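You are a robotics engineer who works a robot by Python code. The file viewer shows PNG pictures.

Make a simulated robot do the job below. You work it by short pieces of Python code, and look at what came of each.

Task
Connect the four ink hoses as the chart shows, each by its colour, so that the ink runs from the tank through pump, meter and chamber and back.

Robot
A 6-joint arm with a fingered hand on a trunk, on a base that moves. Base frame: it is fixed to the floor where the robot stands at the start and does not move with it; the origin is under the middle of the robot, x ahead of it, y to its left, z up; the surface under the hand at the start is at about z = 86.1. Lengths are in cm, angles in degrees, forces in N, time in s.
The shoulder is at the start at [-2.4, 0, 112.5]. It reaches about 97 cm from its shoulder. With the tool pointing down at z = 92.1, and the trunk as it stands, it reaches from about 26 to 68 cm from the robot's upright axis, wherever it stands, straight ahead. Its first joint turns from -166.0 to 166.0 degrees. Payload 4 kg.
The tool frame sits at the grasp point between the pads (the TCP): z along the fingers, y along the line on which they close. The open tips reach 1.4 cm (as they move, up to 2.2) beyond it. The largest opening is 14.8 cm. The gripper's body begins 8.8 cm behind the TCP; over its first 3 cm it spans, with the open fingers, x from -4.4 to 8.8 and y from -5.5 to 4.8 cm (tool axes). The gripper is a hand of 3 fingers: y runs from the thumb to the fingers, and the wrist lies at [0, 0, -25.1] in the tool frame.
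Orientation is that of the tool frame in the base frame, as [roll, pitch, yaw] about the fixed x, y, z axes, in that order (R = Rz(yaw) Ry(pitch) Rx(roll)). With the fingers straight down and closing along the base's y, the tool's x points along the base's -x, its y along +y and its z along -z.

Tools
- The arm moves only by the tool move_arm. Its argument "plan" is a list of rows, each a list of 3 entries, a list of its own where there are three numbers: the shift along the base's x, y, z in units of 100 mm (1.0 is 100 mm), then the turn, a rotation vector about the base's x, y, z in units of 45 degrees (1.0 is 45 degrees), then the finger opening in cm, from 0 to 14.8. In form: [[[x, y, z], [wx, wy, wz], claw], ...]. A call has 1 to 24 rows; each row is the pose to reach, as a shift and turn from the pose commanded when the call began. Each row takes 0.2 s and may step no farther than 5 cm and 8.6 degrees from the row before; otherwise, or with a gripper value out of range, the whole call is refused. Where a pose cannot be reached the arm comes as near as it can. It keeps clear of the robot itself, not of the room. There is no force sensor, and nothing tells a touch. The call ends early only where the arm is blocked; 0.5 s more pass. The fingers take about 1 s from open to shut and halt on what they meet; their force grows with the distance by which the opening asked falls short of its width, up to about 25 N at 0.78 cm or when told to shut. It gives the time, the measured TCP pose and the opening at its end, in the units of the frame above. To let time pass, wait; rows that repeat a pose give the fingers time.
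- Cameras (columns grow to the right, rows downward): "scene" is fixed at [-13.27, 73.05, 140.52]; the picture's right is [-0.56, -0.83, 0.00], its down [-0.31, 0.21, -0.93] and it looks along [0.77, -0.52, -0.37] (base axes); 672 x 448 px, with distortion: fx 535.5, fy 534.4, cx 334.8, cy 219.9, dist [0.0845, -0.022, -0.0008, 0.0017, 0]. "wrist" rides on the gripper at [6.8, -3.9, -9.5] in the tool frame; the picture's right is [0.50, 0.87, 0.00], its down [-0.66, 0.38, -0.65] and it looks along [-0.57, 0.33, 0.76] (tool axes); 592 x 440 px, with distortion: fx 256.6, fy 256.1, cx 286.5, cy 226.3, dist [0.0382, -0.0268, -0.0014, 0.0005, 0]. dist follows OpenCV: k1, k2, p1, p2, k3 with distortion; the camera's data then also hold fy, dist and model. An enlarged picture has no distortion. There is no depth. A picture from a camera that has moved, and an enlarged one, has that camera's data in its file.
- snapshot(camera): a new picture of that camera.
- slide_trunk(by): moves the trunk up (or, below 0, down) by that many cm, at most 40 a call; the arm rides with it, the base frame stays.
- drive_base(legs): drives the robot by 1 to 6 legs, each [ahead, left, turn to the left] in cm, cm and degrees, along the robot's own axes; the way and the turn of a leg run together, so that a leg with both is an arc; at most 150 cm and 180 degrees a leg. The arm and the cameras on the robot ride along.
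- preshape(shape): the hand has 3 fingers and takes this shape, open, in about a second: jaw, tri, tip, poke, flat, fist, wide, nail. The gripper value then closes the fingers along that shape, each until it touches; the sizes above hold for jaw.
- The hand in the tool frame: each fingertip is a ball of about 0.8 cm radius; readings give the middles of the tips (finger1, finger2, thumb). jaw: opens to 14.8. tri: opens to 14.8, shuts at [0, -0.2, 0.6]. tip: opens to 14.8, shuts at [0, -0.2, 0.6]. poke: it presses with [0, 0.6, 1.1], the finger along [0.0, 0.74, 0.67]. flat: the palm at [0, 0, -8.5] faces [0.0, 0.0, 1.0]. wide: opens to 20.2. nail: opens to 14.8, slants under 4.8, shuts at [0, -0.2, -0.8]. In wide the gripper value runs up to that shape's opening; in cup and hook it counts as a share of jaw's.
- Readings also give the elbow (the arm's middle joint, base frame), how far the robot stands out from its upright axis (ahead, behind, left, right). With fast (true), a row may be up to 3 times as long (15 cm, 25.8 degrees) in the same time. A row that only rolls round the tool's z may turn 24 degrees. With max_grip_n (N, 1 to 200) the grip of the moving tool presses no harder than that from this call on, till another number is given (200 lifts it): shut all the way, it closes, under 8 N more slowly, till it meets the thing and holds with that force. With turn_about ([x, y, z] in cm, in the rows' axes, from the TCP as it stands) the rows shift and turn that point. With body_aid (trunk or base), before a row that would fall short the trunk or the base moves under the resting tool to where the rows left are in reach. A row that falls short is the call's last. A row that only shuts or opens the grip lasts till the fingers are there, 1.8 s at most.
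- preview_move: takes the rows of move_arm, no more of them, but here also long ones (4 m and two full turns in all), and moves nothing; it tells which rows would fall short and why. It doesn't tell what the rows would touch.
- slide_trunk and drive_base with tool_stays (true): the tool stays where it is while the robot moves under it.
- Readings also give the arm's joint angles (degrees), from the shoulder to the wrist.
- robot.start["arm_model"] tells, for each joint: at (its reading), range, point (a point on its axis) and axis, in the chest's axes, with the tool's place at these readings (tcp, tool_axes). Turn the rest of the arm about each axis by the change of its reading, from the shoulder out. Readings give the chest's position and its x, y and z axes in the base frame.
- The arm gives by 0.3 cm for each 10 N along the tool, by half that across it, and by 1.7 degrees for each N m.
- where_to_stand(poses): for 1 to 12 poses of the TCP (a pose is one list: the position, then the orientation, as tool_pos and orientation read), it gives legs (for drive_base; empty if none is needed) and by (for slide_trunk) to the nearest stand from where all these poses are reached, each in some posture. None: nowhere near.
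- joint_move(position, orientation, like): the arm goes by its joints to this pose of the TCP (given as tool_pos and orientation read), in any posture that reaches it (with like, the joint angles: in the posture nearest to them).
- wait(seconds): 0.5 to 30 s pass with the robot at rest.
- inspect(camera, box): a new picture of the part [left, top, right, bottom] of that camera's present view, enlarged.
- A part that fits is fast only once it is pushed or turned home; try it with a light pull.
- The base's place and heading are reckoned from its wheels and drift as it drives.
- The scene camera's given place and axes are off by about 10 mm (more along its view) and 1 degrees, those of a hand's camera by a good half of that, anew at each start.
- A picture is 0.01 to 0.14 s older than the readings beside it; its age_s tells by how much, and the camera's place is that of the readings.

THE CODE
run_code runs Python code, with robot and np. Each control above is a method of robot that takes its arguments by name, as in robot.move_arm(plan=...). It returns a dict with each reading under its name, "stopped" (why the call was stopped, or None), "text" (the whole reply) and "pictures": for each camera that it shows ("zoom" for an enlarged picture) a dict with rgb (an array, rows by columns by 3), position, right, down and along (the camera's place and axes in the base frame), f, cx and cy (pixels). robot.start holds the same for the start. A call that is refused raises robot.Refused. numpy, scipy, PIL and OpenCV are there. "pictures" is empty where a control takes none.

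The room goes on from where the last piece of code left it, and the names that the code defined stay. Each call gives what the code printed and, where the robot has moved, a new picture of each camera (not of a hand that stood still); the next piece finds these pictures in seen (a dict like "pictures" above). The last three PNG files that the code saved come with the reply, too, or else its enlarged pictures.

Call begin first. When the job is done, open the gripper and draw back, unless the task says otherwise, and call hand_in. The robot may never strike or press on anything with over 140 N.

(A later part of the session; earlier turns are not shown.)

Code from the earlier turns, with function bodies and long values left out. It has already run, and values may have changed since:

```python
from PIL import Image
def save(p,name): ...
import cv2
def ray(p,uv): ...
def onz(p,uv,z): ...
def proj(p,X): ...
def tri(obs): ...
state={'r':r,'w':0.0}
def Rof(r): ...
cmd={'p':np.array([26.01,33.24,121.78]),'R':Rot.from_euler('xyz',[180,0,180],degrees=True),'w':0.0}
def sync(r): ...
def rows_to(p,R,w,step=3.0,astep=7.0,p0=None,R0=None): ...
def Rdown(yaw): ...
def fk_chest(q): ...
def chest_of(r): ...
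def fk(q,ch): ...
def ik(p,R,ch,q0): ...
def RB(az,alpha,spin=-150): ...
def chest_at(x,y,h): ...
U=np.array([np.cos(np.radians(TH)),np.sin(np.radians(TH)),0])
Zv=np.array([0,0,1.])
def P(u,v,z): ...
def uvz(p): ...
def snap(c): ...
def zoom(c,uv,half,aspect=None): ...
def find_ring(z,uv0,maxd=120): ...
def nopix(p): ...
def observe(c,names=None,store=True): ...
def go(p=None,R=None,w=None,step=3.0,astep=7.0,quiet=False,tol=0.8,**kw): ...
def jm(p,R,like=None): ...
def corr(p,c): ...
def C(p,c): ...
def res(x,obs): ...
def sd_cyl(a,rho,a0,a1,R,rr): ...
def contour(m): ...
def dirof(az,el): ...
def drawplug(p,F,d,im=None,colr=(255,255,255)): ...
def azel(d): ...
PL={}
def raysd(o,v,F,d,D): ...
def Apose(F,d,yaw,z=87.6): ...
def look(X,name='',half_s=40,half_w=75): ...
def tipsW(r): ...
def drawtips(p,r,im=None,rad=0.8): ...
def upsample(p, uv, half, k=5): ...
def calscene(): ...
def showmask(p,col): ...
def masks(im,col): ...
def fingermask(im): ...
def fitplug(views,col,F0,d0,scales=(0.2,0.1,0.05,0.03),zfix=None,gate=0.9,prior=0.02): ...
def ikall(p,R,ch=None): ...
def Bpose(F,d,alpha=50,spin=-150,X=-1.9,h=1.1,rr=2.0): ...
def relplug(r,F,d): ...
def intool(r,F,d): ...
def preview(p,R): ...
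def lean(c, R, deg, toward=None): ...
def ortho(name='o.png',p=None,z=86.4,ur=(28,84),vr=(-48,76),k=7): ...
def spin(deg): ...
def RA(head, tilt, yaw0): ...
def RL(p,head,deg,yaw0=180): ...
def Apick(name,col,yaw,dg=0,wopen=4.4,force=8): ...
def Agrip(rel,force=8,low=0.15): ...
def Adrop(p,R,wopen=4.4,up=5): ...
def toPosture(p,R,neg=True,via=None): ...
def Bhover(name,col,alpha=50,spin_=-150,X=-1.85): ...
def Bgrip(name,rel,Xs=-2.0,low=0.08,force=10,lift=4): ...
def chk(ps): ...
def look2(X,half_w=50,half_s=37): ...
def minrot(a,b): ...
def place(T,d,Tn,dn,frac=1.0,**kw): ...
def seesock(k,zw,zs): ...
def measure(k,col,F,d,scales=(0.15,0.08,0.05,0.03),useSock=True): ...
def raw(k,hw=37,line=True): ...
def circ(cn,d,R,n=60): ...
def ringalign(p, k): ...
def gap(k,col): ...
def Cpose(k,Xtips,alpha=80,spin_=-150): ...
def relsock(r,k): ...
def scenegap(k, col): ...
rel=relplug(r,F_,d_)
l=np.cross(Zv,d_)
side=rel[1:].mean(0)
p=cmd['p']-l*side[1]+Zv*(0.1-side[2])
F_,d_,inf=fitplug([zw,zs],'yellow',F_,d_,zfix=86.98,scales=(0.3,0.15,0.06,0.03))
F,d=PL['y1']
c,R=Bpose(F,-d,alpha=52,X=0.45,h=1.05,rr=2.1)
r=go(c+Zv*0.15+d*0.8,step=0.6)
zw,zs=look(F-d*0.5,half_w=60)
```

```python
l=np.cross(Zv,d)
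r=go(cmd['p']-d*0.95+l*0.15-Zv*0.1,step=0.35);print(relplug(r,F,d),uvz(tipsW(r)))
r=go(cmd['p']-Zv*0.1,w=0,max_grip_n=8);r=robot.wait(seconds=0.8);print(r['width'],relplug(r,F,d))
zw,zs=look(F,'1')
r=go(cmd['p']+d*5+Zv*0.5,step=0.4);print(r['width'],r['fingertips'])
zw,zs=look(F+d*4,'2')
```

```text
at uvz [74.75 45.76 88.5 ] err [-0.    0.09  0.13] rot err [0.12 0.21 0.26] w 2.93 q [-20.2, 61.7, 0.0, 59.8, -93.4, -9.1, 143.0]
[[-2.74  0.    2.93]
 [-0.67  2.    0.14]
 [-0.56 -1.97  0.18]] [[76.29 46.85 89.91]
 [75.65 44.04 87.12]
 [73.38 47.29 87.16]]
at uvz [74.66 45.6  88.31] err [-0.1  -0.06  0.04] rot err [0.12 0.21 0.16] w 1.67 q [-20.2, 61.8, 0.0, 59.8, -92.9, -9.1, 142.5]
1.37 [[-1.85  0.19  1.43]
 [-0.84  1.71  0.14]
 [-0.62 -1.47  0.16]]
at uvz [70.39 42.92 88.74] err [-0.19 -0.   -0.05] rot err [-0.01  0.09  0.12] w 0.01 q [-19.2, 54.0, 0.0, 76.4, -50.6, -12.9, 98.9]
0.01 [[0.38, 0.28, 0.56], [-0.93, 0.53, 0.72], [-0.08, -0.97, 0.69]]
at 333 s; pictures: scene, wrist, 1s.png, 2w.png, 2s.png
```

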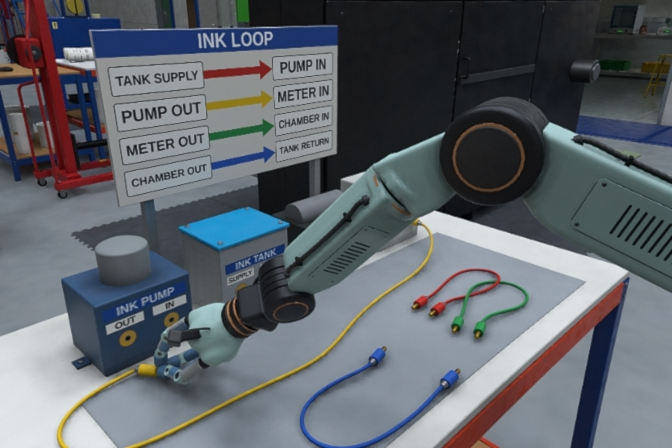

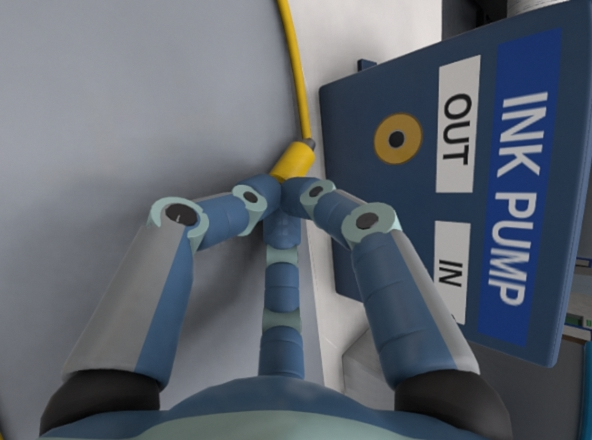

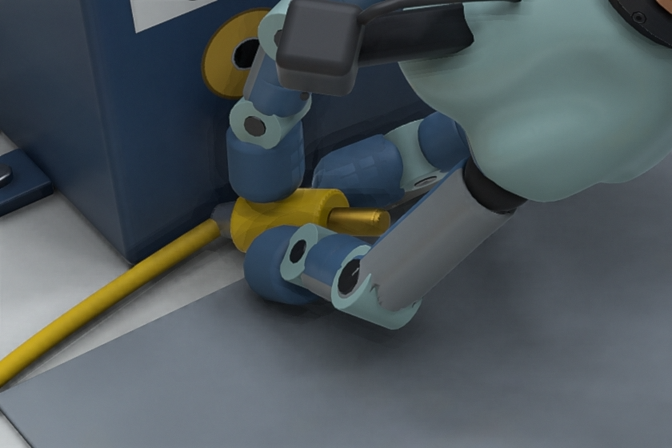

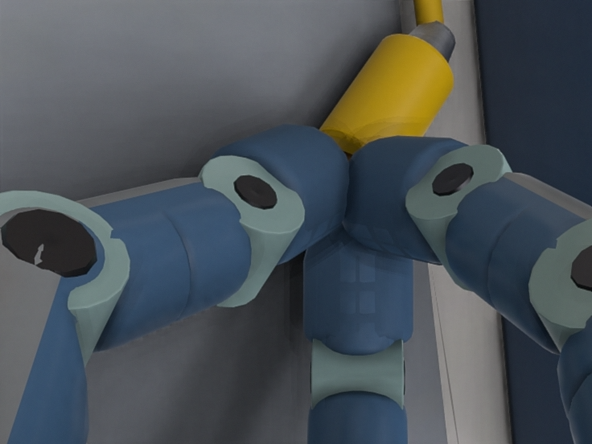

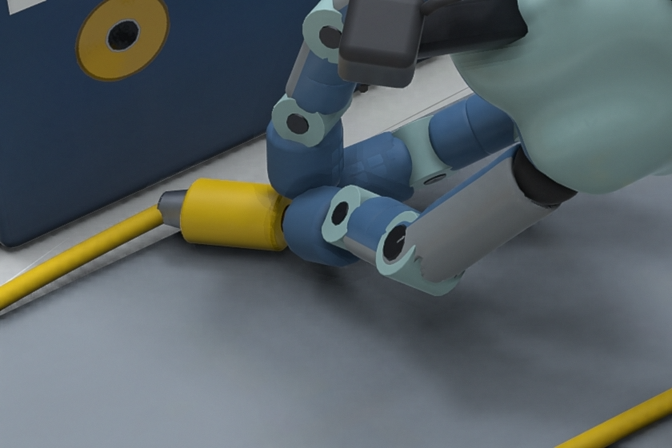

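```python
ps=[(P(68,39,89.3),RB(52,52)),(P(68,30,89.3),RB(70,50)),(P(69,22,89.3),RB(90,50)),(P(69.5,14,89.3),RB(105,50))]
chk(ps)
for p,R_ in ps[:2]:
    r=go(p,R_,step=0.7,astep=2);print(r['fingertips'])
zw,zs=look(cmd['p'])
```

```text
[68.  39.  89.3] [-13.91  50.19   0.    83.84 -65.6  -22.15 104.72] 0.0
[68.  30.  89.3] [  -1.5    53.33    0.     74.53 -104.    -41.71  122.8 ] 0.0
[69.  22.  89.3] [   7.21   67.39    0.     43.59 -124.38  -69.91  129.09] 0.0
[69.5 14.  89.3] [  13.03   81.96    0.     12.09 -130.53  -89.82  129.95] 2.61
at uvz [68.05 39.03 89.31] err [0.05 0.03 0.01] rot err [-0.06 -0.2  -0.15] w 0.01 q [-14.0, 50.1, 0.0, 84.2, -64.0, -22.1, 103.3]
[[0.38, 0.28, 0.56], [-0.64, 0.33, 0.64], [0.03, -0.75, 0.62]]
at uvz [67.93 29.97 89.2 ] err [-0.07 -0.03 -0.1 ] rot err [-0.11 -0.26 -0.04] w 0.01 q [-1.5, 53.3, 0.0, 74.8, -103.6, -41.6, 122.2]
[[0.38, 0.28, 0.56], [-0.64, 0.33, 0.64], [0.03, -0.75, 0.62]]
at 338 s; pictures: scene, wrist, w.png, s.png
```

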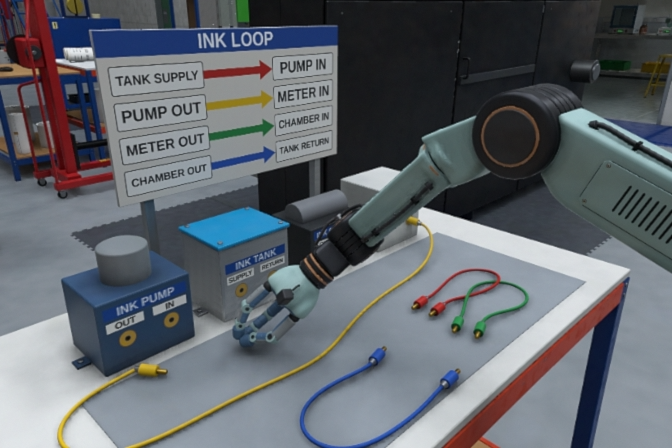

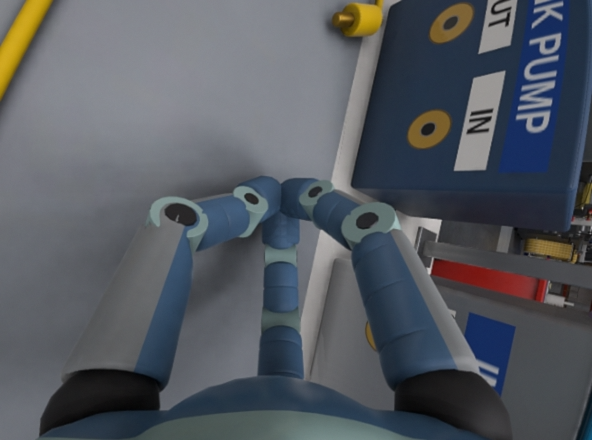

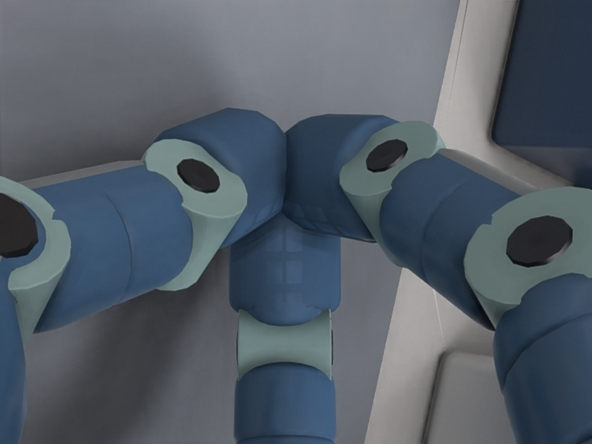

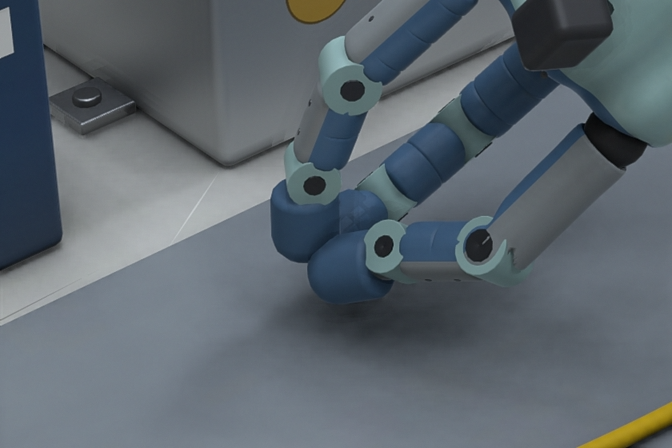

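```python
r=go(cmd['p']+Zv*4,w=3.5,step=1.5,quiet=True)
r=go(P(67,39,94),RB(47,52),step=1.5,astep=4)
g=onz(C(snap('scene'),'scene'),[(156,372),(141,370)],86.98);d=g[0]-g[1];d/=np.linalg.norm(d)
zw,zs=look(g[0],half_w=50,half_s=37)
F,d,inf=fitplug([zw,zs],'yellow',g[0],d,zfix=86.98,scales=(0.6,0.3,0.15,0.06,0.03));print(uvz(F),azel(d),inf);PL['y1']=(F,d)
c,R=Bpose(F,-d,alpha=50,X=1.15,h=1.05,rr=2.1);chk([(c+Zv*2,R),(c,R)])
r=go(c+Zv*2.0,R,step=1,astep=3)
zw,zs=look(F-d)
F_,d_,inf=fitplug([zw],'yellow',F,d,zfix=86.98,scales=(0.3,0.15,0.06,0.03));print(uvz(F_),azel(d_),inf)
rel=relplug(r,F_,d_);print(rel,uvz(tipsW(r)));PL['y1']=(F_,d_)
```

```text
at uvz [66.89 38.87 94.01] err [-0.11 -0.13  0.01] rot err [-0.02  0.09 -0.28] w 3.51 q [-15.9, 43.1, 0.0, 89.6, -56.7, -17.5, 101.0]
[72.04 44.   86.97] (-133.9, 0.1) (307, 0.031)
[73.19 44.81 90.31] [ -19.68   57.19    0.     64.81 -102.41  -10.61  150.35] 0.0
[73.19 44.81 88.31] [-19.6   59.31   0.    64.02 -95.28 -10.47 143.05] 0.0
at uvz [73.24 44.83 90.25] err [ 0.05  0.02 -0.06] rot err [-0.05 -0.38  0.03] w 3.51 q [-19.7, 57.2, 0.0, 65.1, -99.0, -10.4, 146.9]
[72.16 44.17 86.98] (-134.0, -0.1) (137, 0.03)
[[-3.22  0.09  4.86]
 [-0.93  2.32  1.89]
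 [-0.87 -2.17  1.95]] [[74.85 45.94 91.84]
 [74.25 42.79 88.88]
 [71.63 46.45 88.93]]
at 343 s; pictures: scene, wrist, w.png, s.png
```

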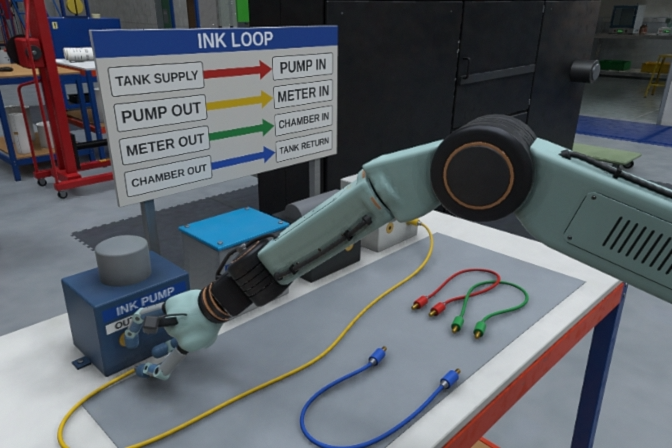

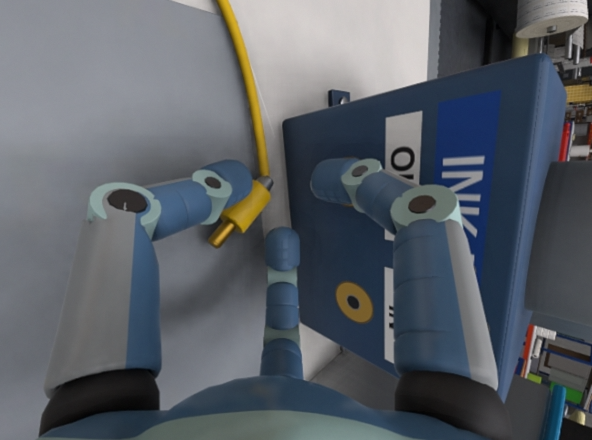

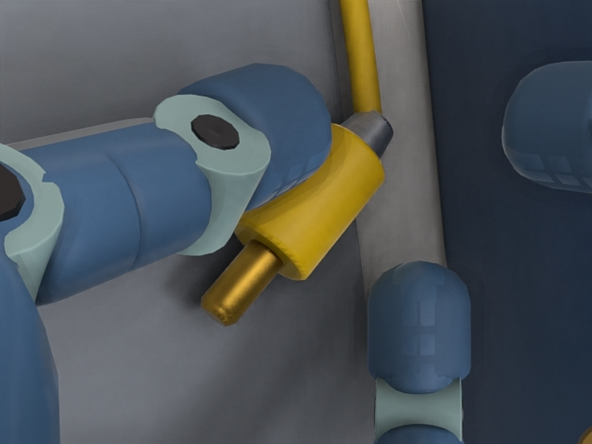

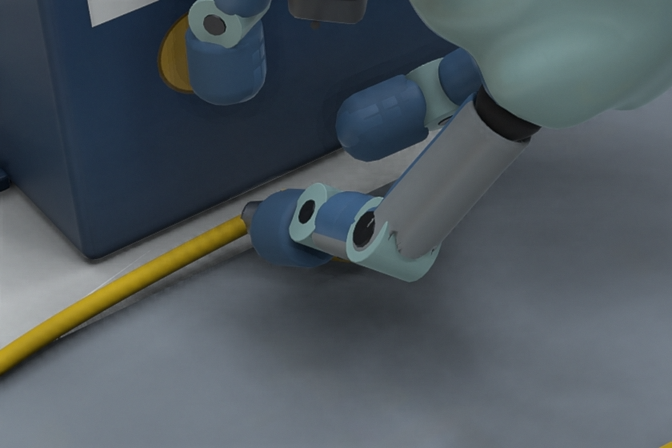

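```python
r=Bgrip('y1',rel,Xs=-1.0,force=10,lift=2.5)
zw,zs=look(F_-d_+Zv*2.5)
```

```text
at uvz [73.3  45.01 88.47] err [0.07 0.08 0.  ] rot err [-0.16  0.03 -0.04] w 3.52 q [-19.9, 59.3, 0.0, 63.7, -97.7, -10.1, 145.5]
[[-3.38 -0.02  3.06]
 [-1.07  2.2   0.11]
 [-1.1  -2.21  0.1 ]]
at uvz [73.23 44.92 88.28] err [ 0.   -0.01  0.01] rot err [-0.16  0.03 -0.04] w 2.15 q [-19.8, 59.5, 0.0, 63.7, -96.7, -10.1, 144.5]
2.11 [[-2.07 -0.02  1.98]
 [-1.3   1.39  0.51]
 [-1.15 -1.55  0.25]]
1.91 [[0.6, 0.26, 0.03], [-1.21, 0.85, 0.53], [-0.01, -1.79, 0.54]]
at 349 s; pictures: scene, wrist, w.png, s.png
```

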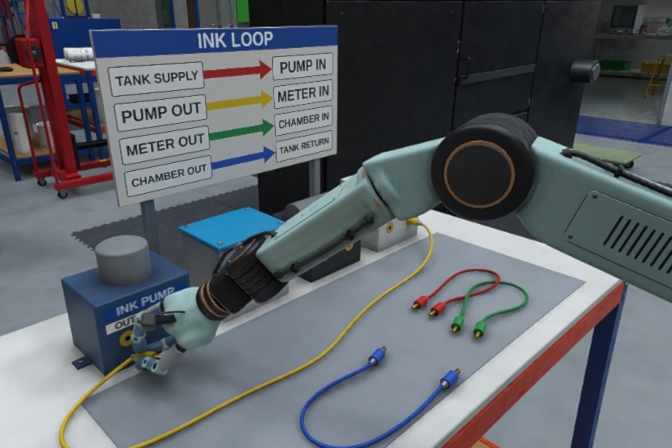

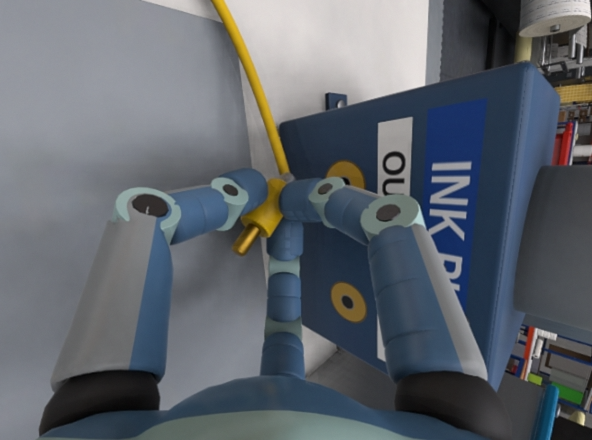

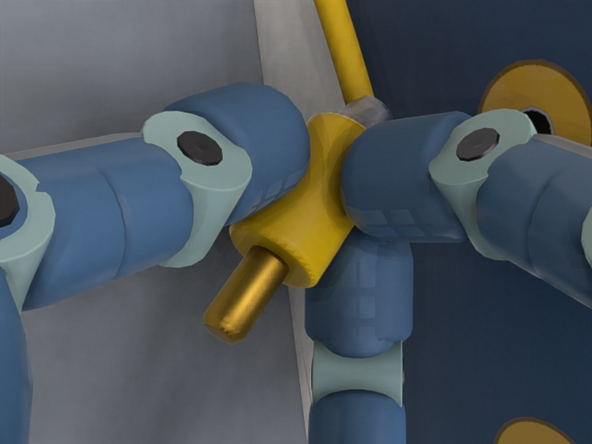

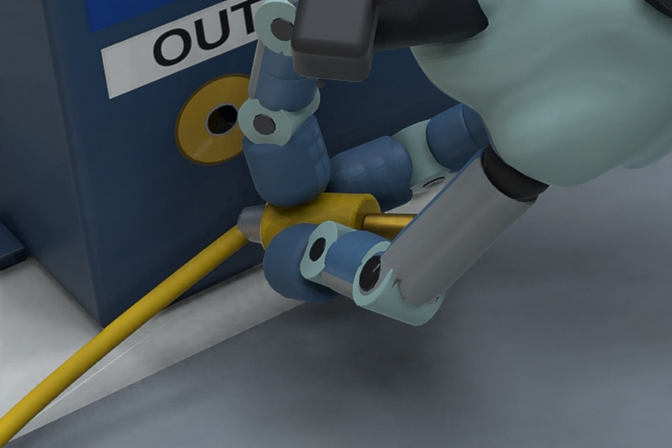

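```python
ps=[(P(69,39,90.5),RB(55,50)),(P(67.3,26,90.5),RB(75,50))];chk(ps)
for p,R_ in ps: r=go(p,R_,step=1.0,astep=2.5);print(r['fingertips'])
r=go(P(67.3,26,88.65),step=0.5);print(r['fingertips'])
r=go(w=3.8,quiet=True);r=go(quiet=True);r=go(cmd['p']+Zv*5,step=1)
zw,zs=look(P(67,26,87),half_w=70)
```

```text
[69.  39.  90.5] [-13.14  50.39   0.    79.09 -85.29 -22.25 122.31] 0.0
[67.3 26.  90.5] [   2.92   53.19    0.     72.33 -110.26  -49.19  122.97] 0.0
at uvz [68.98 38.99 90.54] err [-0.02 -0.01  0.04] rot err [0.14 0.06 0.13] w 1.9 q [-13.1, 50.4, 0.0, 79.2, -84.9, -22.6, 121.9]
[[0.6, 0.26, 0.03], [-1.29, 0.78, 0.42], [-0.01, -1.79, 0.54]]
at uvz [67.27 26.1  90.45] err [-0.03  0.1  -0.05] rot err [-0.04 -0.1  -0.  ] w 1.86 q [2.9, 52.9, 0.0, 72.9, -110.1, -48.9, 122.5]
[[0.34, 0.25, 0.09], [-1.29, 0.72, 0.47], [-0.01, -1.79, 0.54]]
at uvz [67.38 26.05 88.72] err [0.08 0.05 0.07] rot err [-0.11 -0.2  -0.27] w 1.94 q [2.8, 55.0, 0.0, 71.8, -109.1, -48.5, 121.2]
[[0.6, 0.16, 0.0], [-1.29, 0.72, 0.47], [-0.01, -1.79, 0.54]]
at uvz [67.32 25.99 93.74] err [ 0.02 -0.01  0.09] rot err [-0.25 -0.08 -0.04] w 3.92 q [2.8, 49.8, 0.0, 73.4, -112.1, -49.8, 125.8]
at 359 s; pictures: scene, wrist, w.png, s.png
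```

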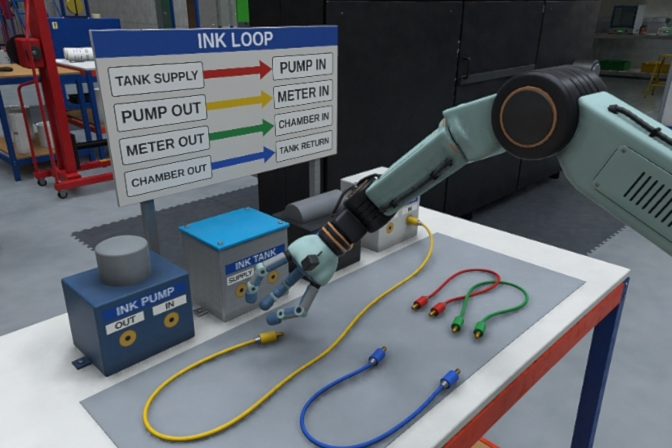

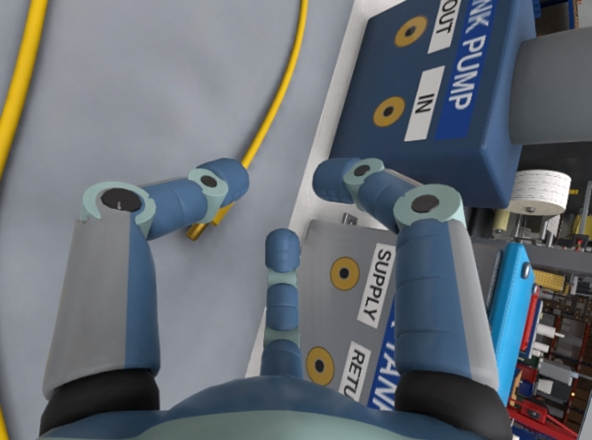

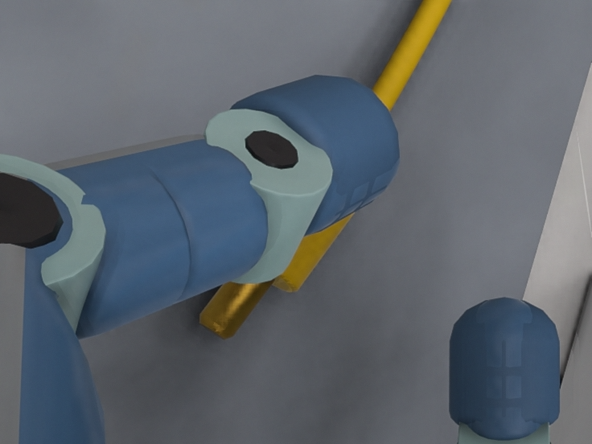

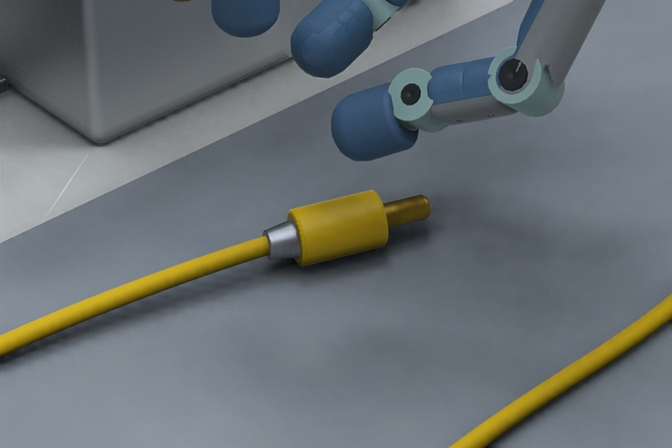

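```python
g=onz(zs,[(385,217),(292,237)],86.98);d=g[0]-g[1];d/=np.linalg.norm(d)
F,d,inf=fitplug([zs],'yellow',g[0],d,zfix=86.98,scales=(0.3,0.15,0.06,0.03));print(uvz(F),azel(d),inf);PL['y1']=(F,d)
go(P(58,22,110),RB(65,52),step=2,astep=4)
yaw=azel(d)[0]
toPosture(P(56,22,110),RL(P(56,22,110),yaw,4,0),neg=False)
rel=Apick('y1','yellow',yaw,4)
```

```text
[66.58 24.7  86.98] (-98.4, -0.1) (214, 0.028)
at uvz [ 58.04  22.05 110.  ] err [0.04 0.05 0.  ] rot err [-0.23 -0.02  0.05] w 3.92 q [7.0, 20.0, 0.0, 101.0, -108.8, -47.7, 129.1]
[array([-10.22,  26.83,   0.  ,  72.34,  -1.44,  69.34,  29.72])]
jm at [ 56.08  22.11 109.96] err [ 0.08  0.11 -0.04] [-0.14  0.04  0.04] [-10.4, 26.7, 0.0, 72.5, -1.7, 69.2, 29.9] None
at uvz [67.3  25.84 90.13] err [-0.12  0.03 -0.09] rot err [ 0.04 -0.07 -0.06] w 4.29 q [-11.3, 61.4, 0.0, 39.6, -1.6, 67.6, 30.9]
[66.51 24.75 86.99] (-98.8, -0.1) (197, 0.024)
[[-3.98  1.87  2.72]
 [ 1.26  1.92  2.58]
 [-1.27 -2.59  2.32]]
at 367 s; pictures: scene, wrist, w.png, s.png
```

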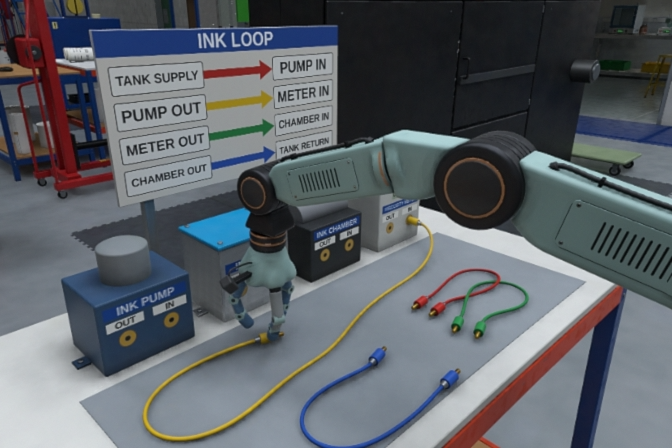

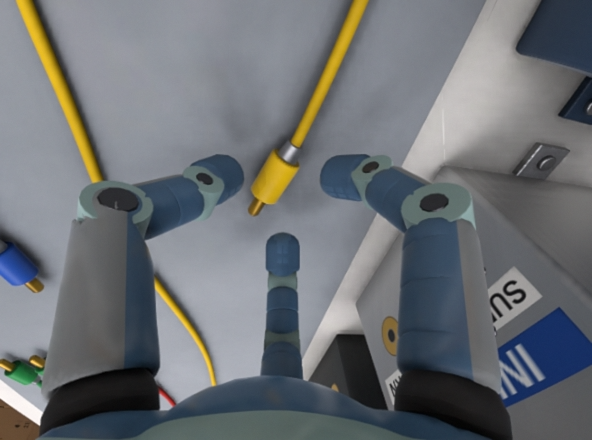

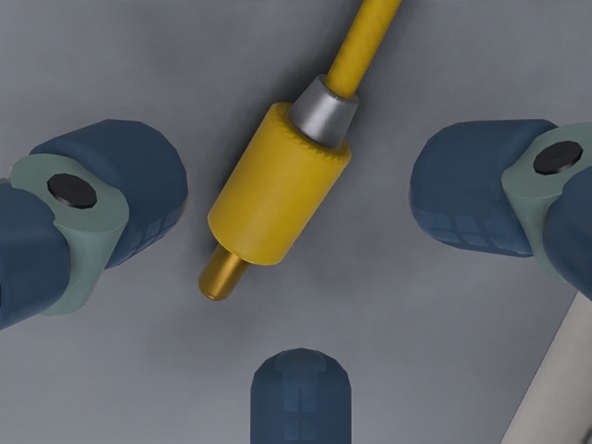

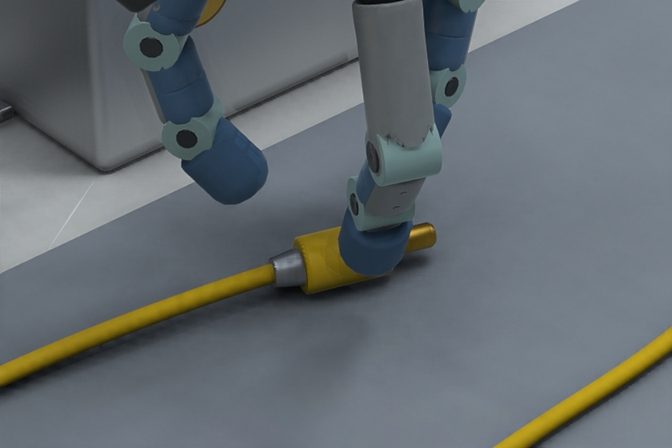

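```python
Agrip(rel)
p=cmd['p'].copy();z=p[2]
p1=P(63.5,24,z+1.5);go(p1,RL(p1,-70,4,0),step=1,astep=4)
p=P(68.3,18,z)
Adrop(p,RL(p,-56,5,0))
zw,zs=look(p)
F=p+dirof(-56,0)*1.35-dirof(34,0)*0.45;F[2]=86.98
F_,d_,inf=fitplug([zw],'yellow',F,dirof(-56,0),zfix=86.98,scales=(0.6,0.3,0.15,0.06,0.03));print(uvz(F_),azel(d_),inf)
PL['y1']=(F_,d_)
c,R=Bpose(F_,d_);print(ikall(c,R));ortho()
```

```text
at uvz [67.4  25.79 87.92] err [-0.02 -0.02 -0.13] rot err [ 0.04 -0.07 -0.06] w 4.29 q [-11.3, 63.1, 0.0, 39.8, -1.6, 65.7, 30.9]
2.09 [[1.72, 1.05, 0.63], [-1.62, 1.02, 0.55], [-0.05, -1.81, 0.62]]
2.13 [[1.72, 1.05, 0.63], [-1.62, 1.02, 0.55], [-0.05, -1.81, 0.62]]
at uvz [63.54 24.07 91.07] err [0.04 0.07 0.02] rot err [ 0.11  0.02 -0.  ] w 2.13 q [-10.4, 50.8, 0.0, 59.8, -1.6, 58.0, 1.8]
2.09 [[1.72, 1.06, 0.47], [-1.68, 0.91, 0.63], [-0.05, -1.81, 0.62]]
at uvz [68.33 17.92 88.22] err [ 0.03 -0.08 -0.03] rot err [ 0.08 -0.02 -0.03] w 2.06 q [-4.9, 61.0, 0.0, 43.4, -0.7, 62.9, -18.0]
[68.08 16.45 86.98] (-67.6, -0.1) (191, 0.027)
[array([-20.28,  79.31,   0.  ,  20.78, -52.03,  85.87, 169.08]), array([-20.27,  79.33,   0.  ,  20.73, 127.97, -85.89, -10.96])]
at 378 s; pictures: scene, wrist, w.png, s.png, o.png
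```

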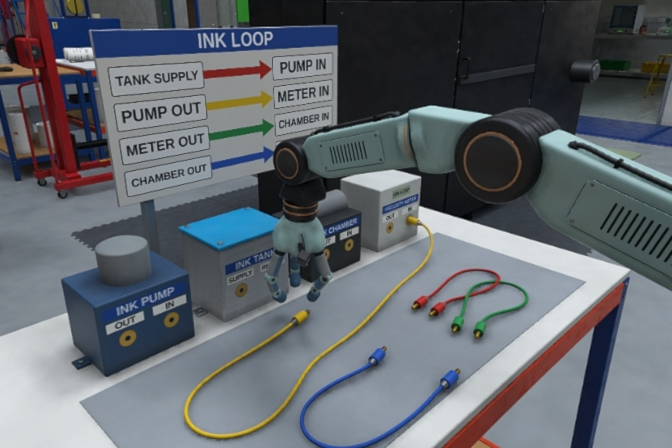

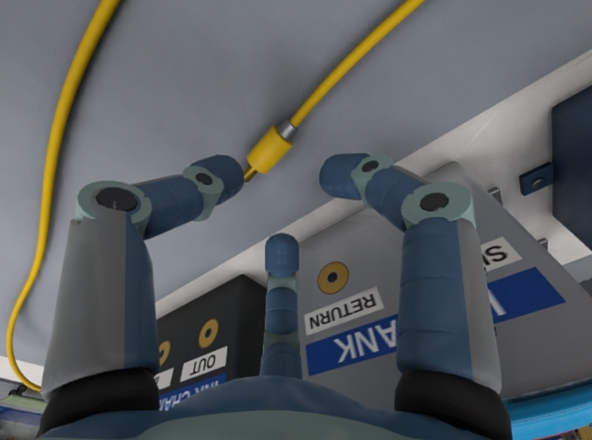

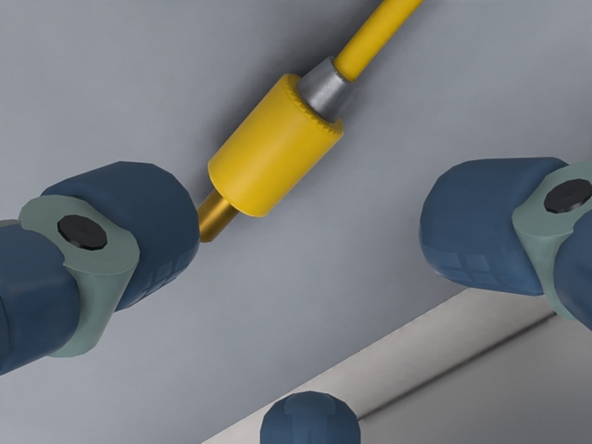

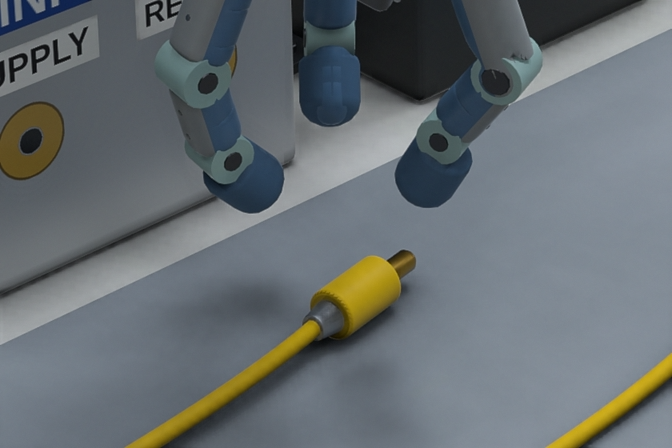

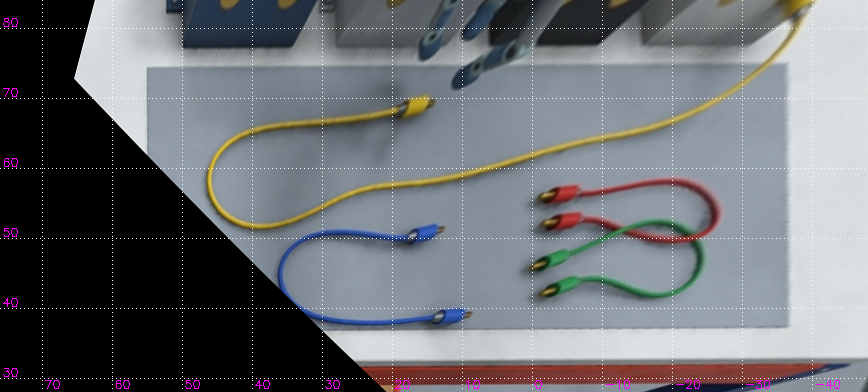

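```python
F,d=PL['y1'];d6=dirof(-61.5,0);F6=F-1.7*d+1.7*d6
c,R=Bpose(F6,d6,X=-1.85);print(ikall(c,R),ikall(c+Zv*5,R))
go(P(54,14,112),RL(P(54,14,112),-56,4,0))
toPosture(P(56,14,112),R)
go(c+Zv*6,R,w=3.6);r=go(c+Zv*2,step=1.5);r=go(quiet=True)
zw,zs=look(F-d)
F_,d_,inf=fitplug([zw],'yellow',F,d,zfix=86.98,scales=(0.3,0.15,0.06,0.03));print(uvz(F_),azel(d_),inf)
rel=relplug(r,F_,d_);print(rel);PL['y1']=(F_,d_)
```

```text
[array([-20.39,  70.  ,   0.  ,  40.58, 124.84, -75.36,  -5.94])] [array([-20.59,  64.73,   0.  ,  43.07, -54.57,  77.11, 171.84]), array([-20.58,  64.74,   0.  ,  43.04, 125.43, -77.12,  -8.19])]
at uvz [ 54.11  14.06 111.93] err [ 0.11  0.06 -0.07] rot err [0.12 0.08 0.05] w 4.43 q [-2.2, 21.5, 0.0, 77.8, -0.2, 69.2, -21.0]
[array([-21.78,  28.41,   0.  ,  82.1 , 125.14, -76.46,  -5.22])]
jm at [ 55.93  14.02 111.99] err [-0.07  0.02 -0.01] [-0.07  0.34  0.26] [-21.9, 28.4, 0.0, 82.2, 125.1, -76.5, -5.4] None
at uvz [67.75 17.97 94.28] err [-0.01 -0.08 -0.04] rot err [ 0.14  0.1  -0.27] w 3.62 q [-20.6, 63.8, 0.0, 43.3, 125.8, -77.5, -8.8]
at uvz [67.77 18.07 90.25] err [ 0.01  0.02 -0.07] rot err [ 0.2   0.07 -0.  ] w 3.62 q [-20.5, 67.6, 0.0, 42.2, 125.1, -75.8, -6.6]
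[68.18 16.51 86.98] (-67.4, -0.1) (142, 0.016)
[[ 0.46  0.15  4.79]
 [-1.79 -2.33  1.83]
 [-2.2   2.18  1.89]]
at 389 s; pictures: scene, wrist, w.png, s.png
```

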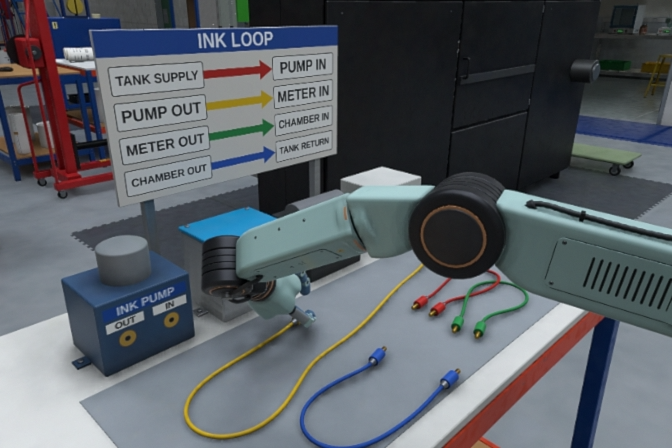

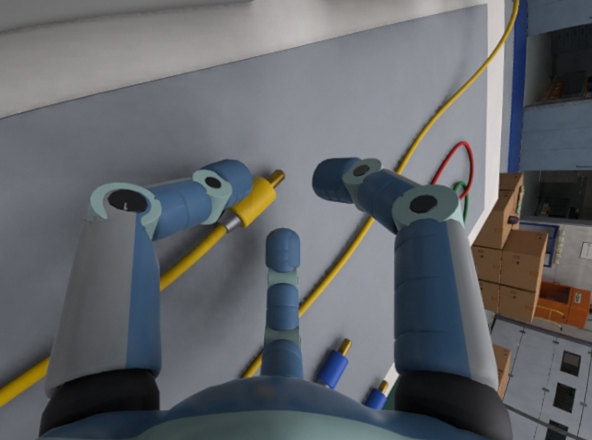

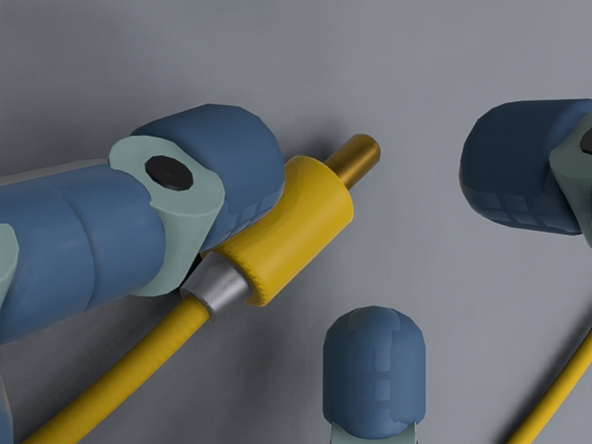

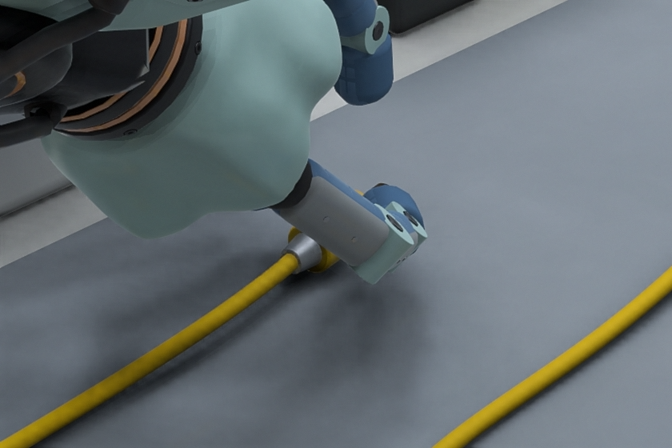

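```python
r=Bgrip('y1',rel,Xs=-1.95,low=0.03,force=9)
zw,zs=look(PL['y1'][0]+[0,0,4])
```

```text
at uvz [67.81 18.12 88.42] err [-0.04  0.1  -0.07] rot err [ 0.2   0.07 -0.  ] w 3.62 q [-20.4, 70.0, 0.0, 40.2, 125.0, -75.5, -6.2]
[[ 0.43  0.18  2.99]
 [-1.82 -2.3   0.03]
 [-2.22  2.15  0.13]]
at uvz [68.03 18.08 88.43] err [0.18 0.06 0.14] rot err [ 0.2   0.07 -0.  ] w 2.33 q [-20.4, 70.3, 0.0, 40.0, 125.0, -75.4, -6.2]
2.17 [[-0.66  0.33  2.13]
 [-1.56 -1.33  0.58]
 [-1.93  1.62  0.49]]
1.94 [[0.57, 0.26, 0.11], [-1.45, 0.76, 0.51], [-0.01, -1.71, 0.46]]
at 395 s; pictures: scene, wrist, w.png, s.png
```

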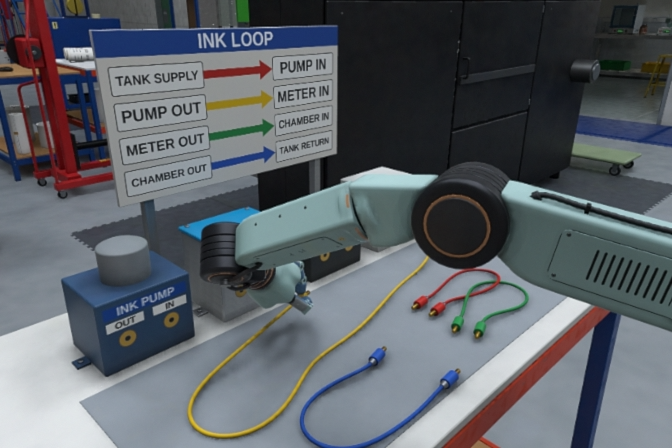

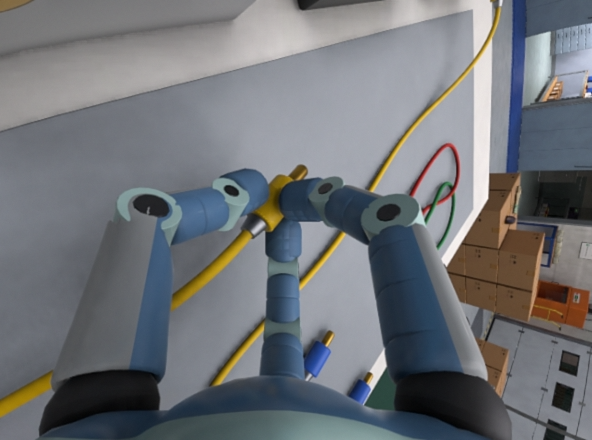

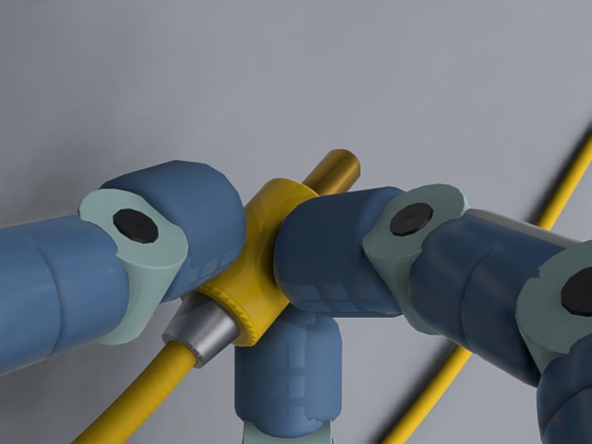

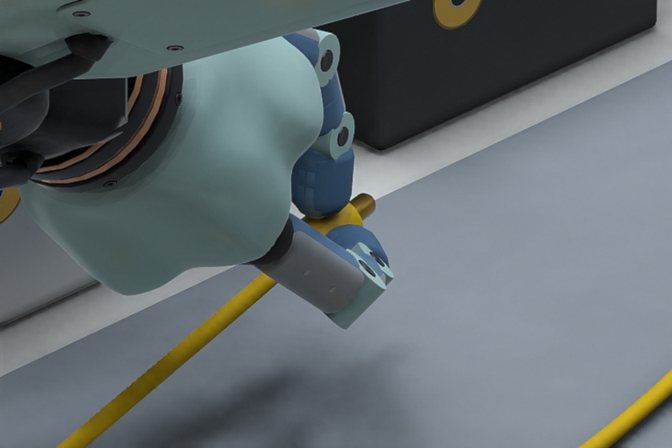

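```python
ps=[(P(66,22,100),RB(-40,62)),(P(66,36,106),RB(-10,68)),(P(65,55,106),RB(15,70)),(P(66,62,98),RB(25,70)),(P(68.5,45.8,93),RB(11.4,68))]
chk(ps)
for i,(p,R_) in enumerate(ps[:3]):
    r=go(p,R_,step=1.5,astep=4);print(r['fingertips']);save(snap('scene'),'p%d.png'%i)
```

```text
[ 66.  22. 100.] [-26.37  47.87   0.    75.23 102.26 -65.08   3.58] 0.0
[ 66.  36. 106.] [-34.67  39.44   0.    86.74  81.07 -52.86   7.2 ] 0.0
[ 65.  55. 106.] [-43.19  45.46   0.    77.43  69.46 -41.15   5.8 ] 0.0
[66. 62. 98.] [-43.48  57.93   0.    66.47  58.4  -34.7   12.03] 0.0
[68.5 45.8 93. ] [-34.26  54.99   0.    80.45  53.3  -42.03  24.41] 0.0
at uvz [ 66.07  21.98 100.06] err [ 0.07 -0.02  0.06] rot err [-0.04 -0.12 -0.23] w 1.87 q [-26.4, 47.8, 0.0, 75.2, 102.3, -65.3, 3.6]
[[0.48, 0.34, 0.11], [-1.45, 0.76, 0.51], [-0.01, -1.71, 0.46]]
at uvz [ 66.07  36.12 105.97] err [ 0.07  0.12 -0.03] rot err [-0.12 -0.07 -0.12] w 1.91 q [-34.8, 39.5, 0.0, 86.8, 81.1, -53.2, 7.3]
[[0.48, 0.34, 0.11], [-1.45, 0.76, 0.51], [-0.08, -1.63, 0.52]]
at uvz [ 64.93  54.99 106.05] err [-0.07 -0.01  0.05] rot err [-0.01 -0.09 -0.18] w 1.91 q [-43.3, 45.5, 0.0, 77.4, 69.5, -41.4, 5.8]
[[0.47, 0.29, 0.04], [-1.45, 0.76, 0.51], [-0.08, -1.63, 0.52]]
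at 403 s; pictures: scene, wrist, p0.png, p1.png, p2.png
```

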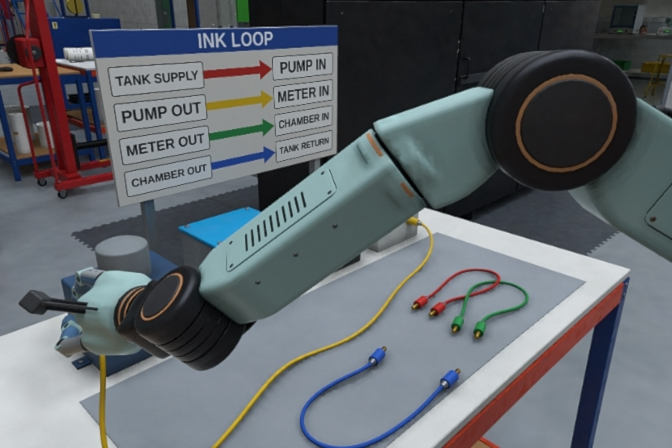

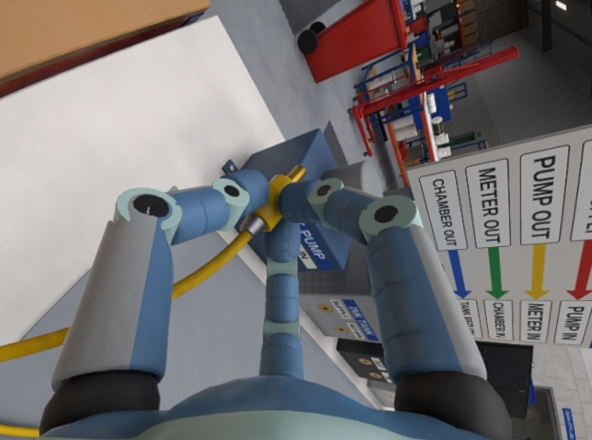

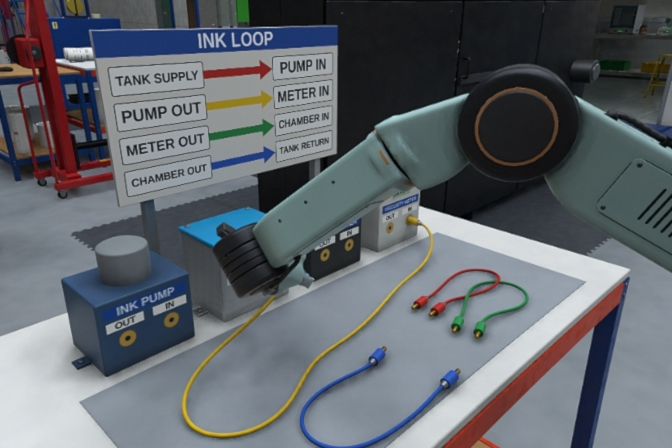

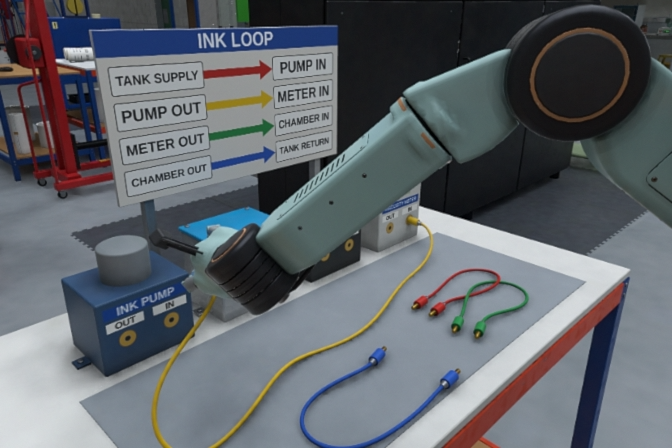

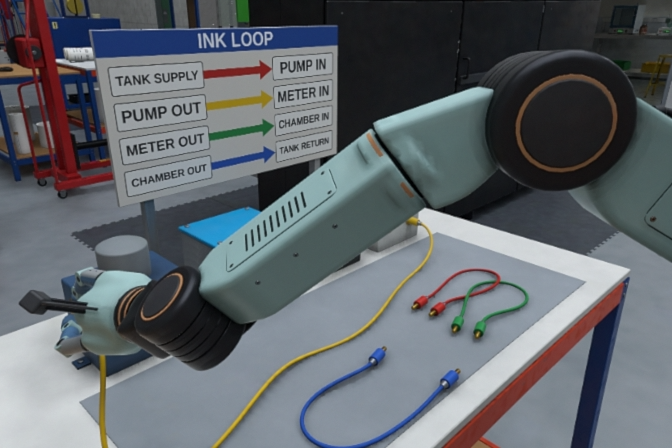

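```python
k='pOUT'
r=go(P(67,52,97),RB(13,68),step=1.5,astep=4)
r=go(P(69.5,45.8,92.6),RB(11.4,64),step=1.2,astep=4);print(r['fingertips'])
zw,zs=look2(cmd['p']+U*1.5,half_w=58);save(zw,'w.png');save(zs,'s.png')
```

```text
at uvz [67.01 52.01 97.  ] err [0.01 0.01 0.  ] rot err [ 0.09 -0.01  0.13] w 1.91 q [-39.6, 53.7, 0.0, 75.7, 63.2, -41.2, 14.4]
at uvz [69.52 45.85 92.52] err [ 0.02  0.05 -0.08] rot err [ 0.04 -0.1  -0.06] w 1.96 q [-33.5, 55.5, 0.0, 76.8, 59.5, -36.9, 17.8]
[[0.51, 0.29, 0.07], [-1.45, 0.76, 0.51], [-0.08, -1.63, 0.52]]
at 407 s; pictures: scene, wrist, w.png, s.png
```

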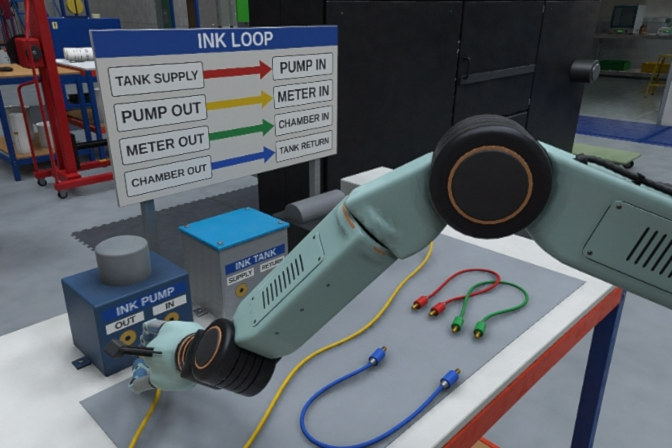

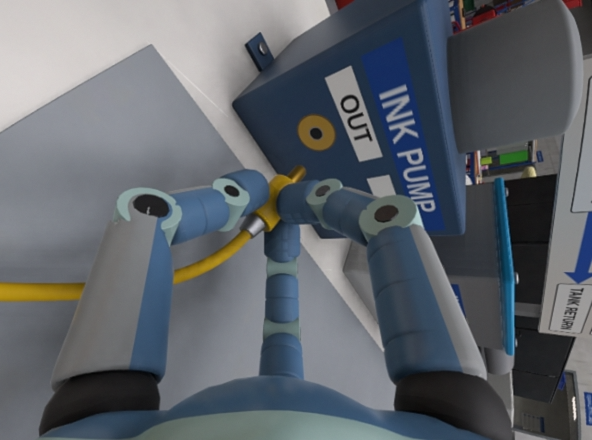

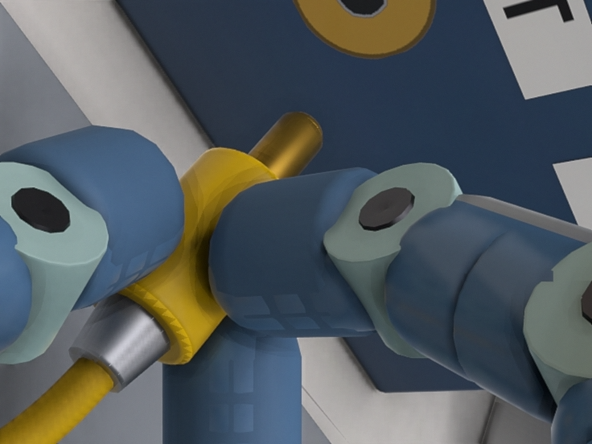

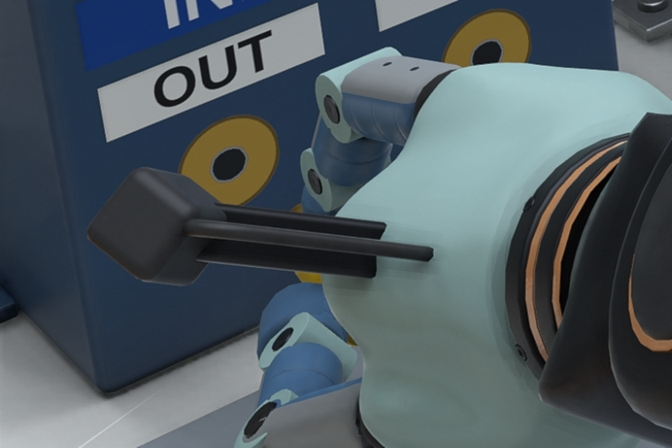

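```python
r=go(P(68.5,46.5,93),RB(48,66),step=1.2,astep=4);r=robot.wait(seconds=0.5);state['r']=r
def fromtool(r,Ft,dt): return Rof(r).apply(Ft)+np.array(r['tool_pos']),Rof(r).apply(dt)
F,d=fromtool(r,[0.1,0.1,2.3],[0.45,0.33,0.83])
zw,zs=look2(F-0.7*d,half_w=50);save(zw,'w.png');Image.fromarray(cv2.resize(zs['rgb'][112:336,168:504],None,fx=2,fy=2,interpolation=cv2.INTER_CUBIC)).save('s.png')
F3,d3,inf=fitplug([zw,zs],'yellow',F,d,scales=(0.3,0.15,0.08,0.05,0.03),prior=0.05);print(uvz(F3),azel(d3),inf,intool(r,F3,d3))
Image.fromarray(drawplug(zw,F3,d3)).save('g.png')
```

```text
at uvz [68.37 46.43 92.93] err [-0.13 -0.07 -0.07] rot err [-0.1   0.13  0.14] w 1.93 q [-20.9, 51.3, 0.0, 85.4, -27.7, -31.1, 74.7]
[69.76 47.7  91.45] (61.1, 26.8) (62, 0.026) (array([-0.4 , -0.45,  2.31]), array([0.76, 0.21, 0.61]))
at 410 s; pictures: scene, wrist, w.png, s.png, g.png
```

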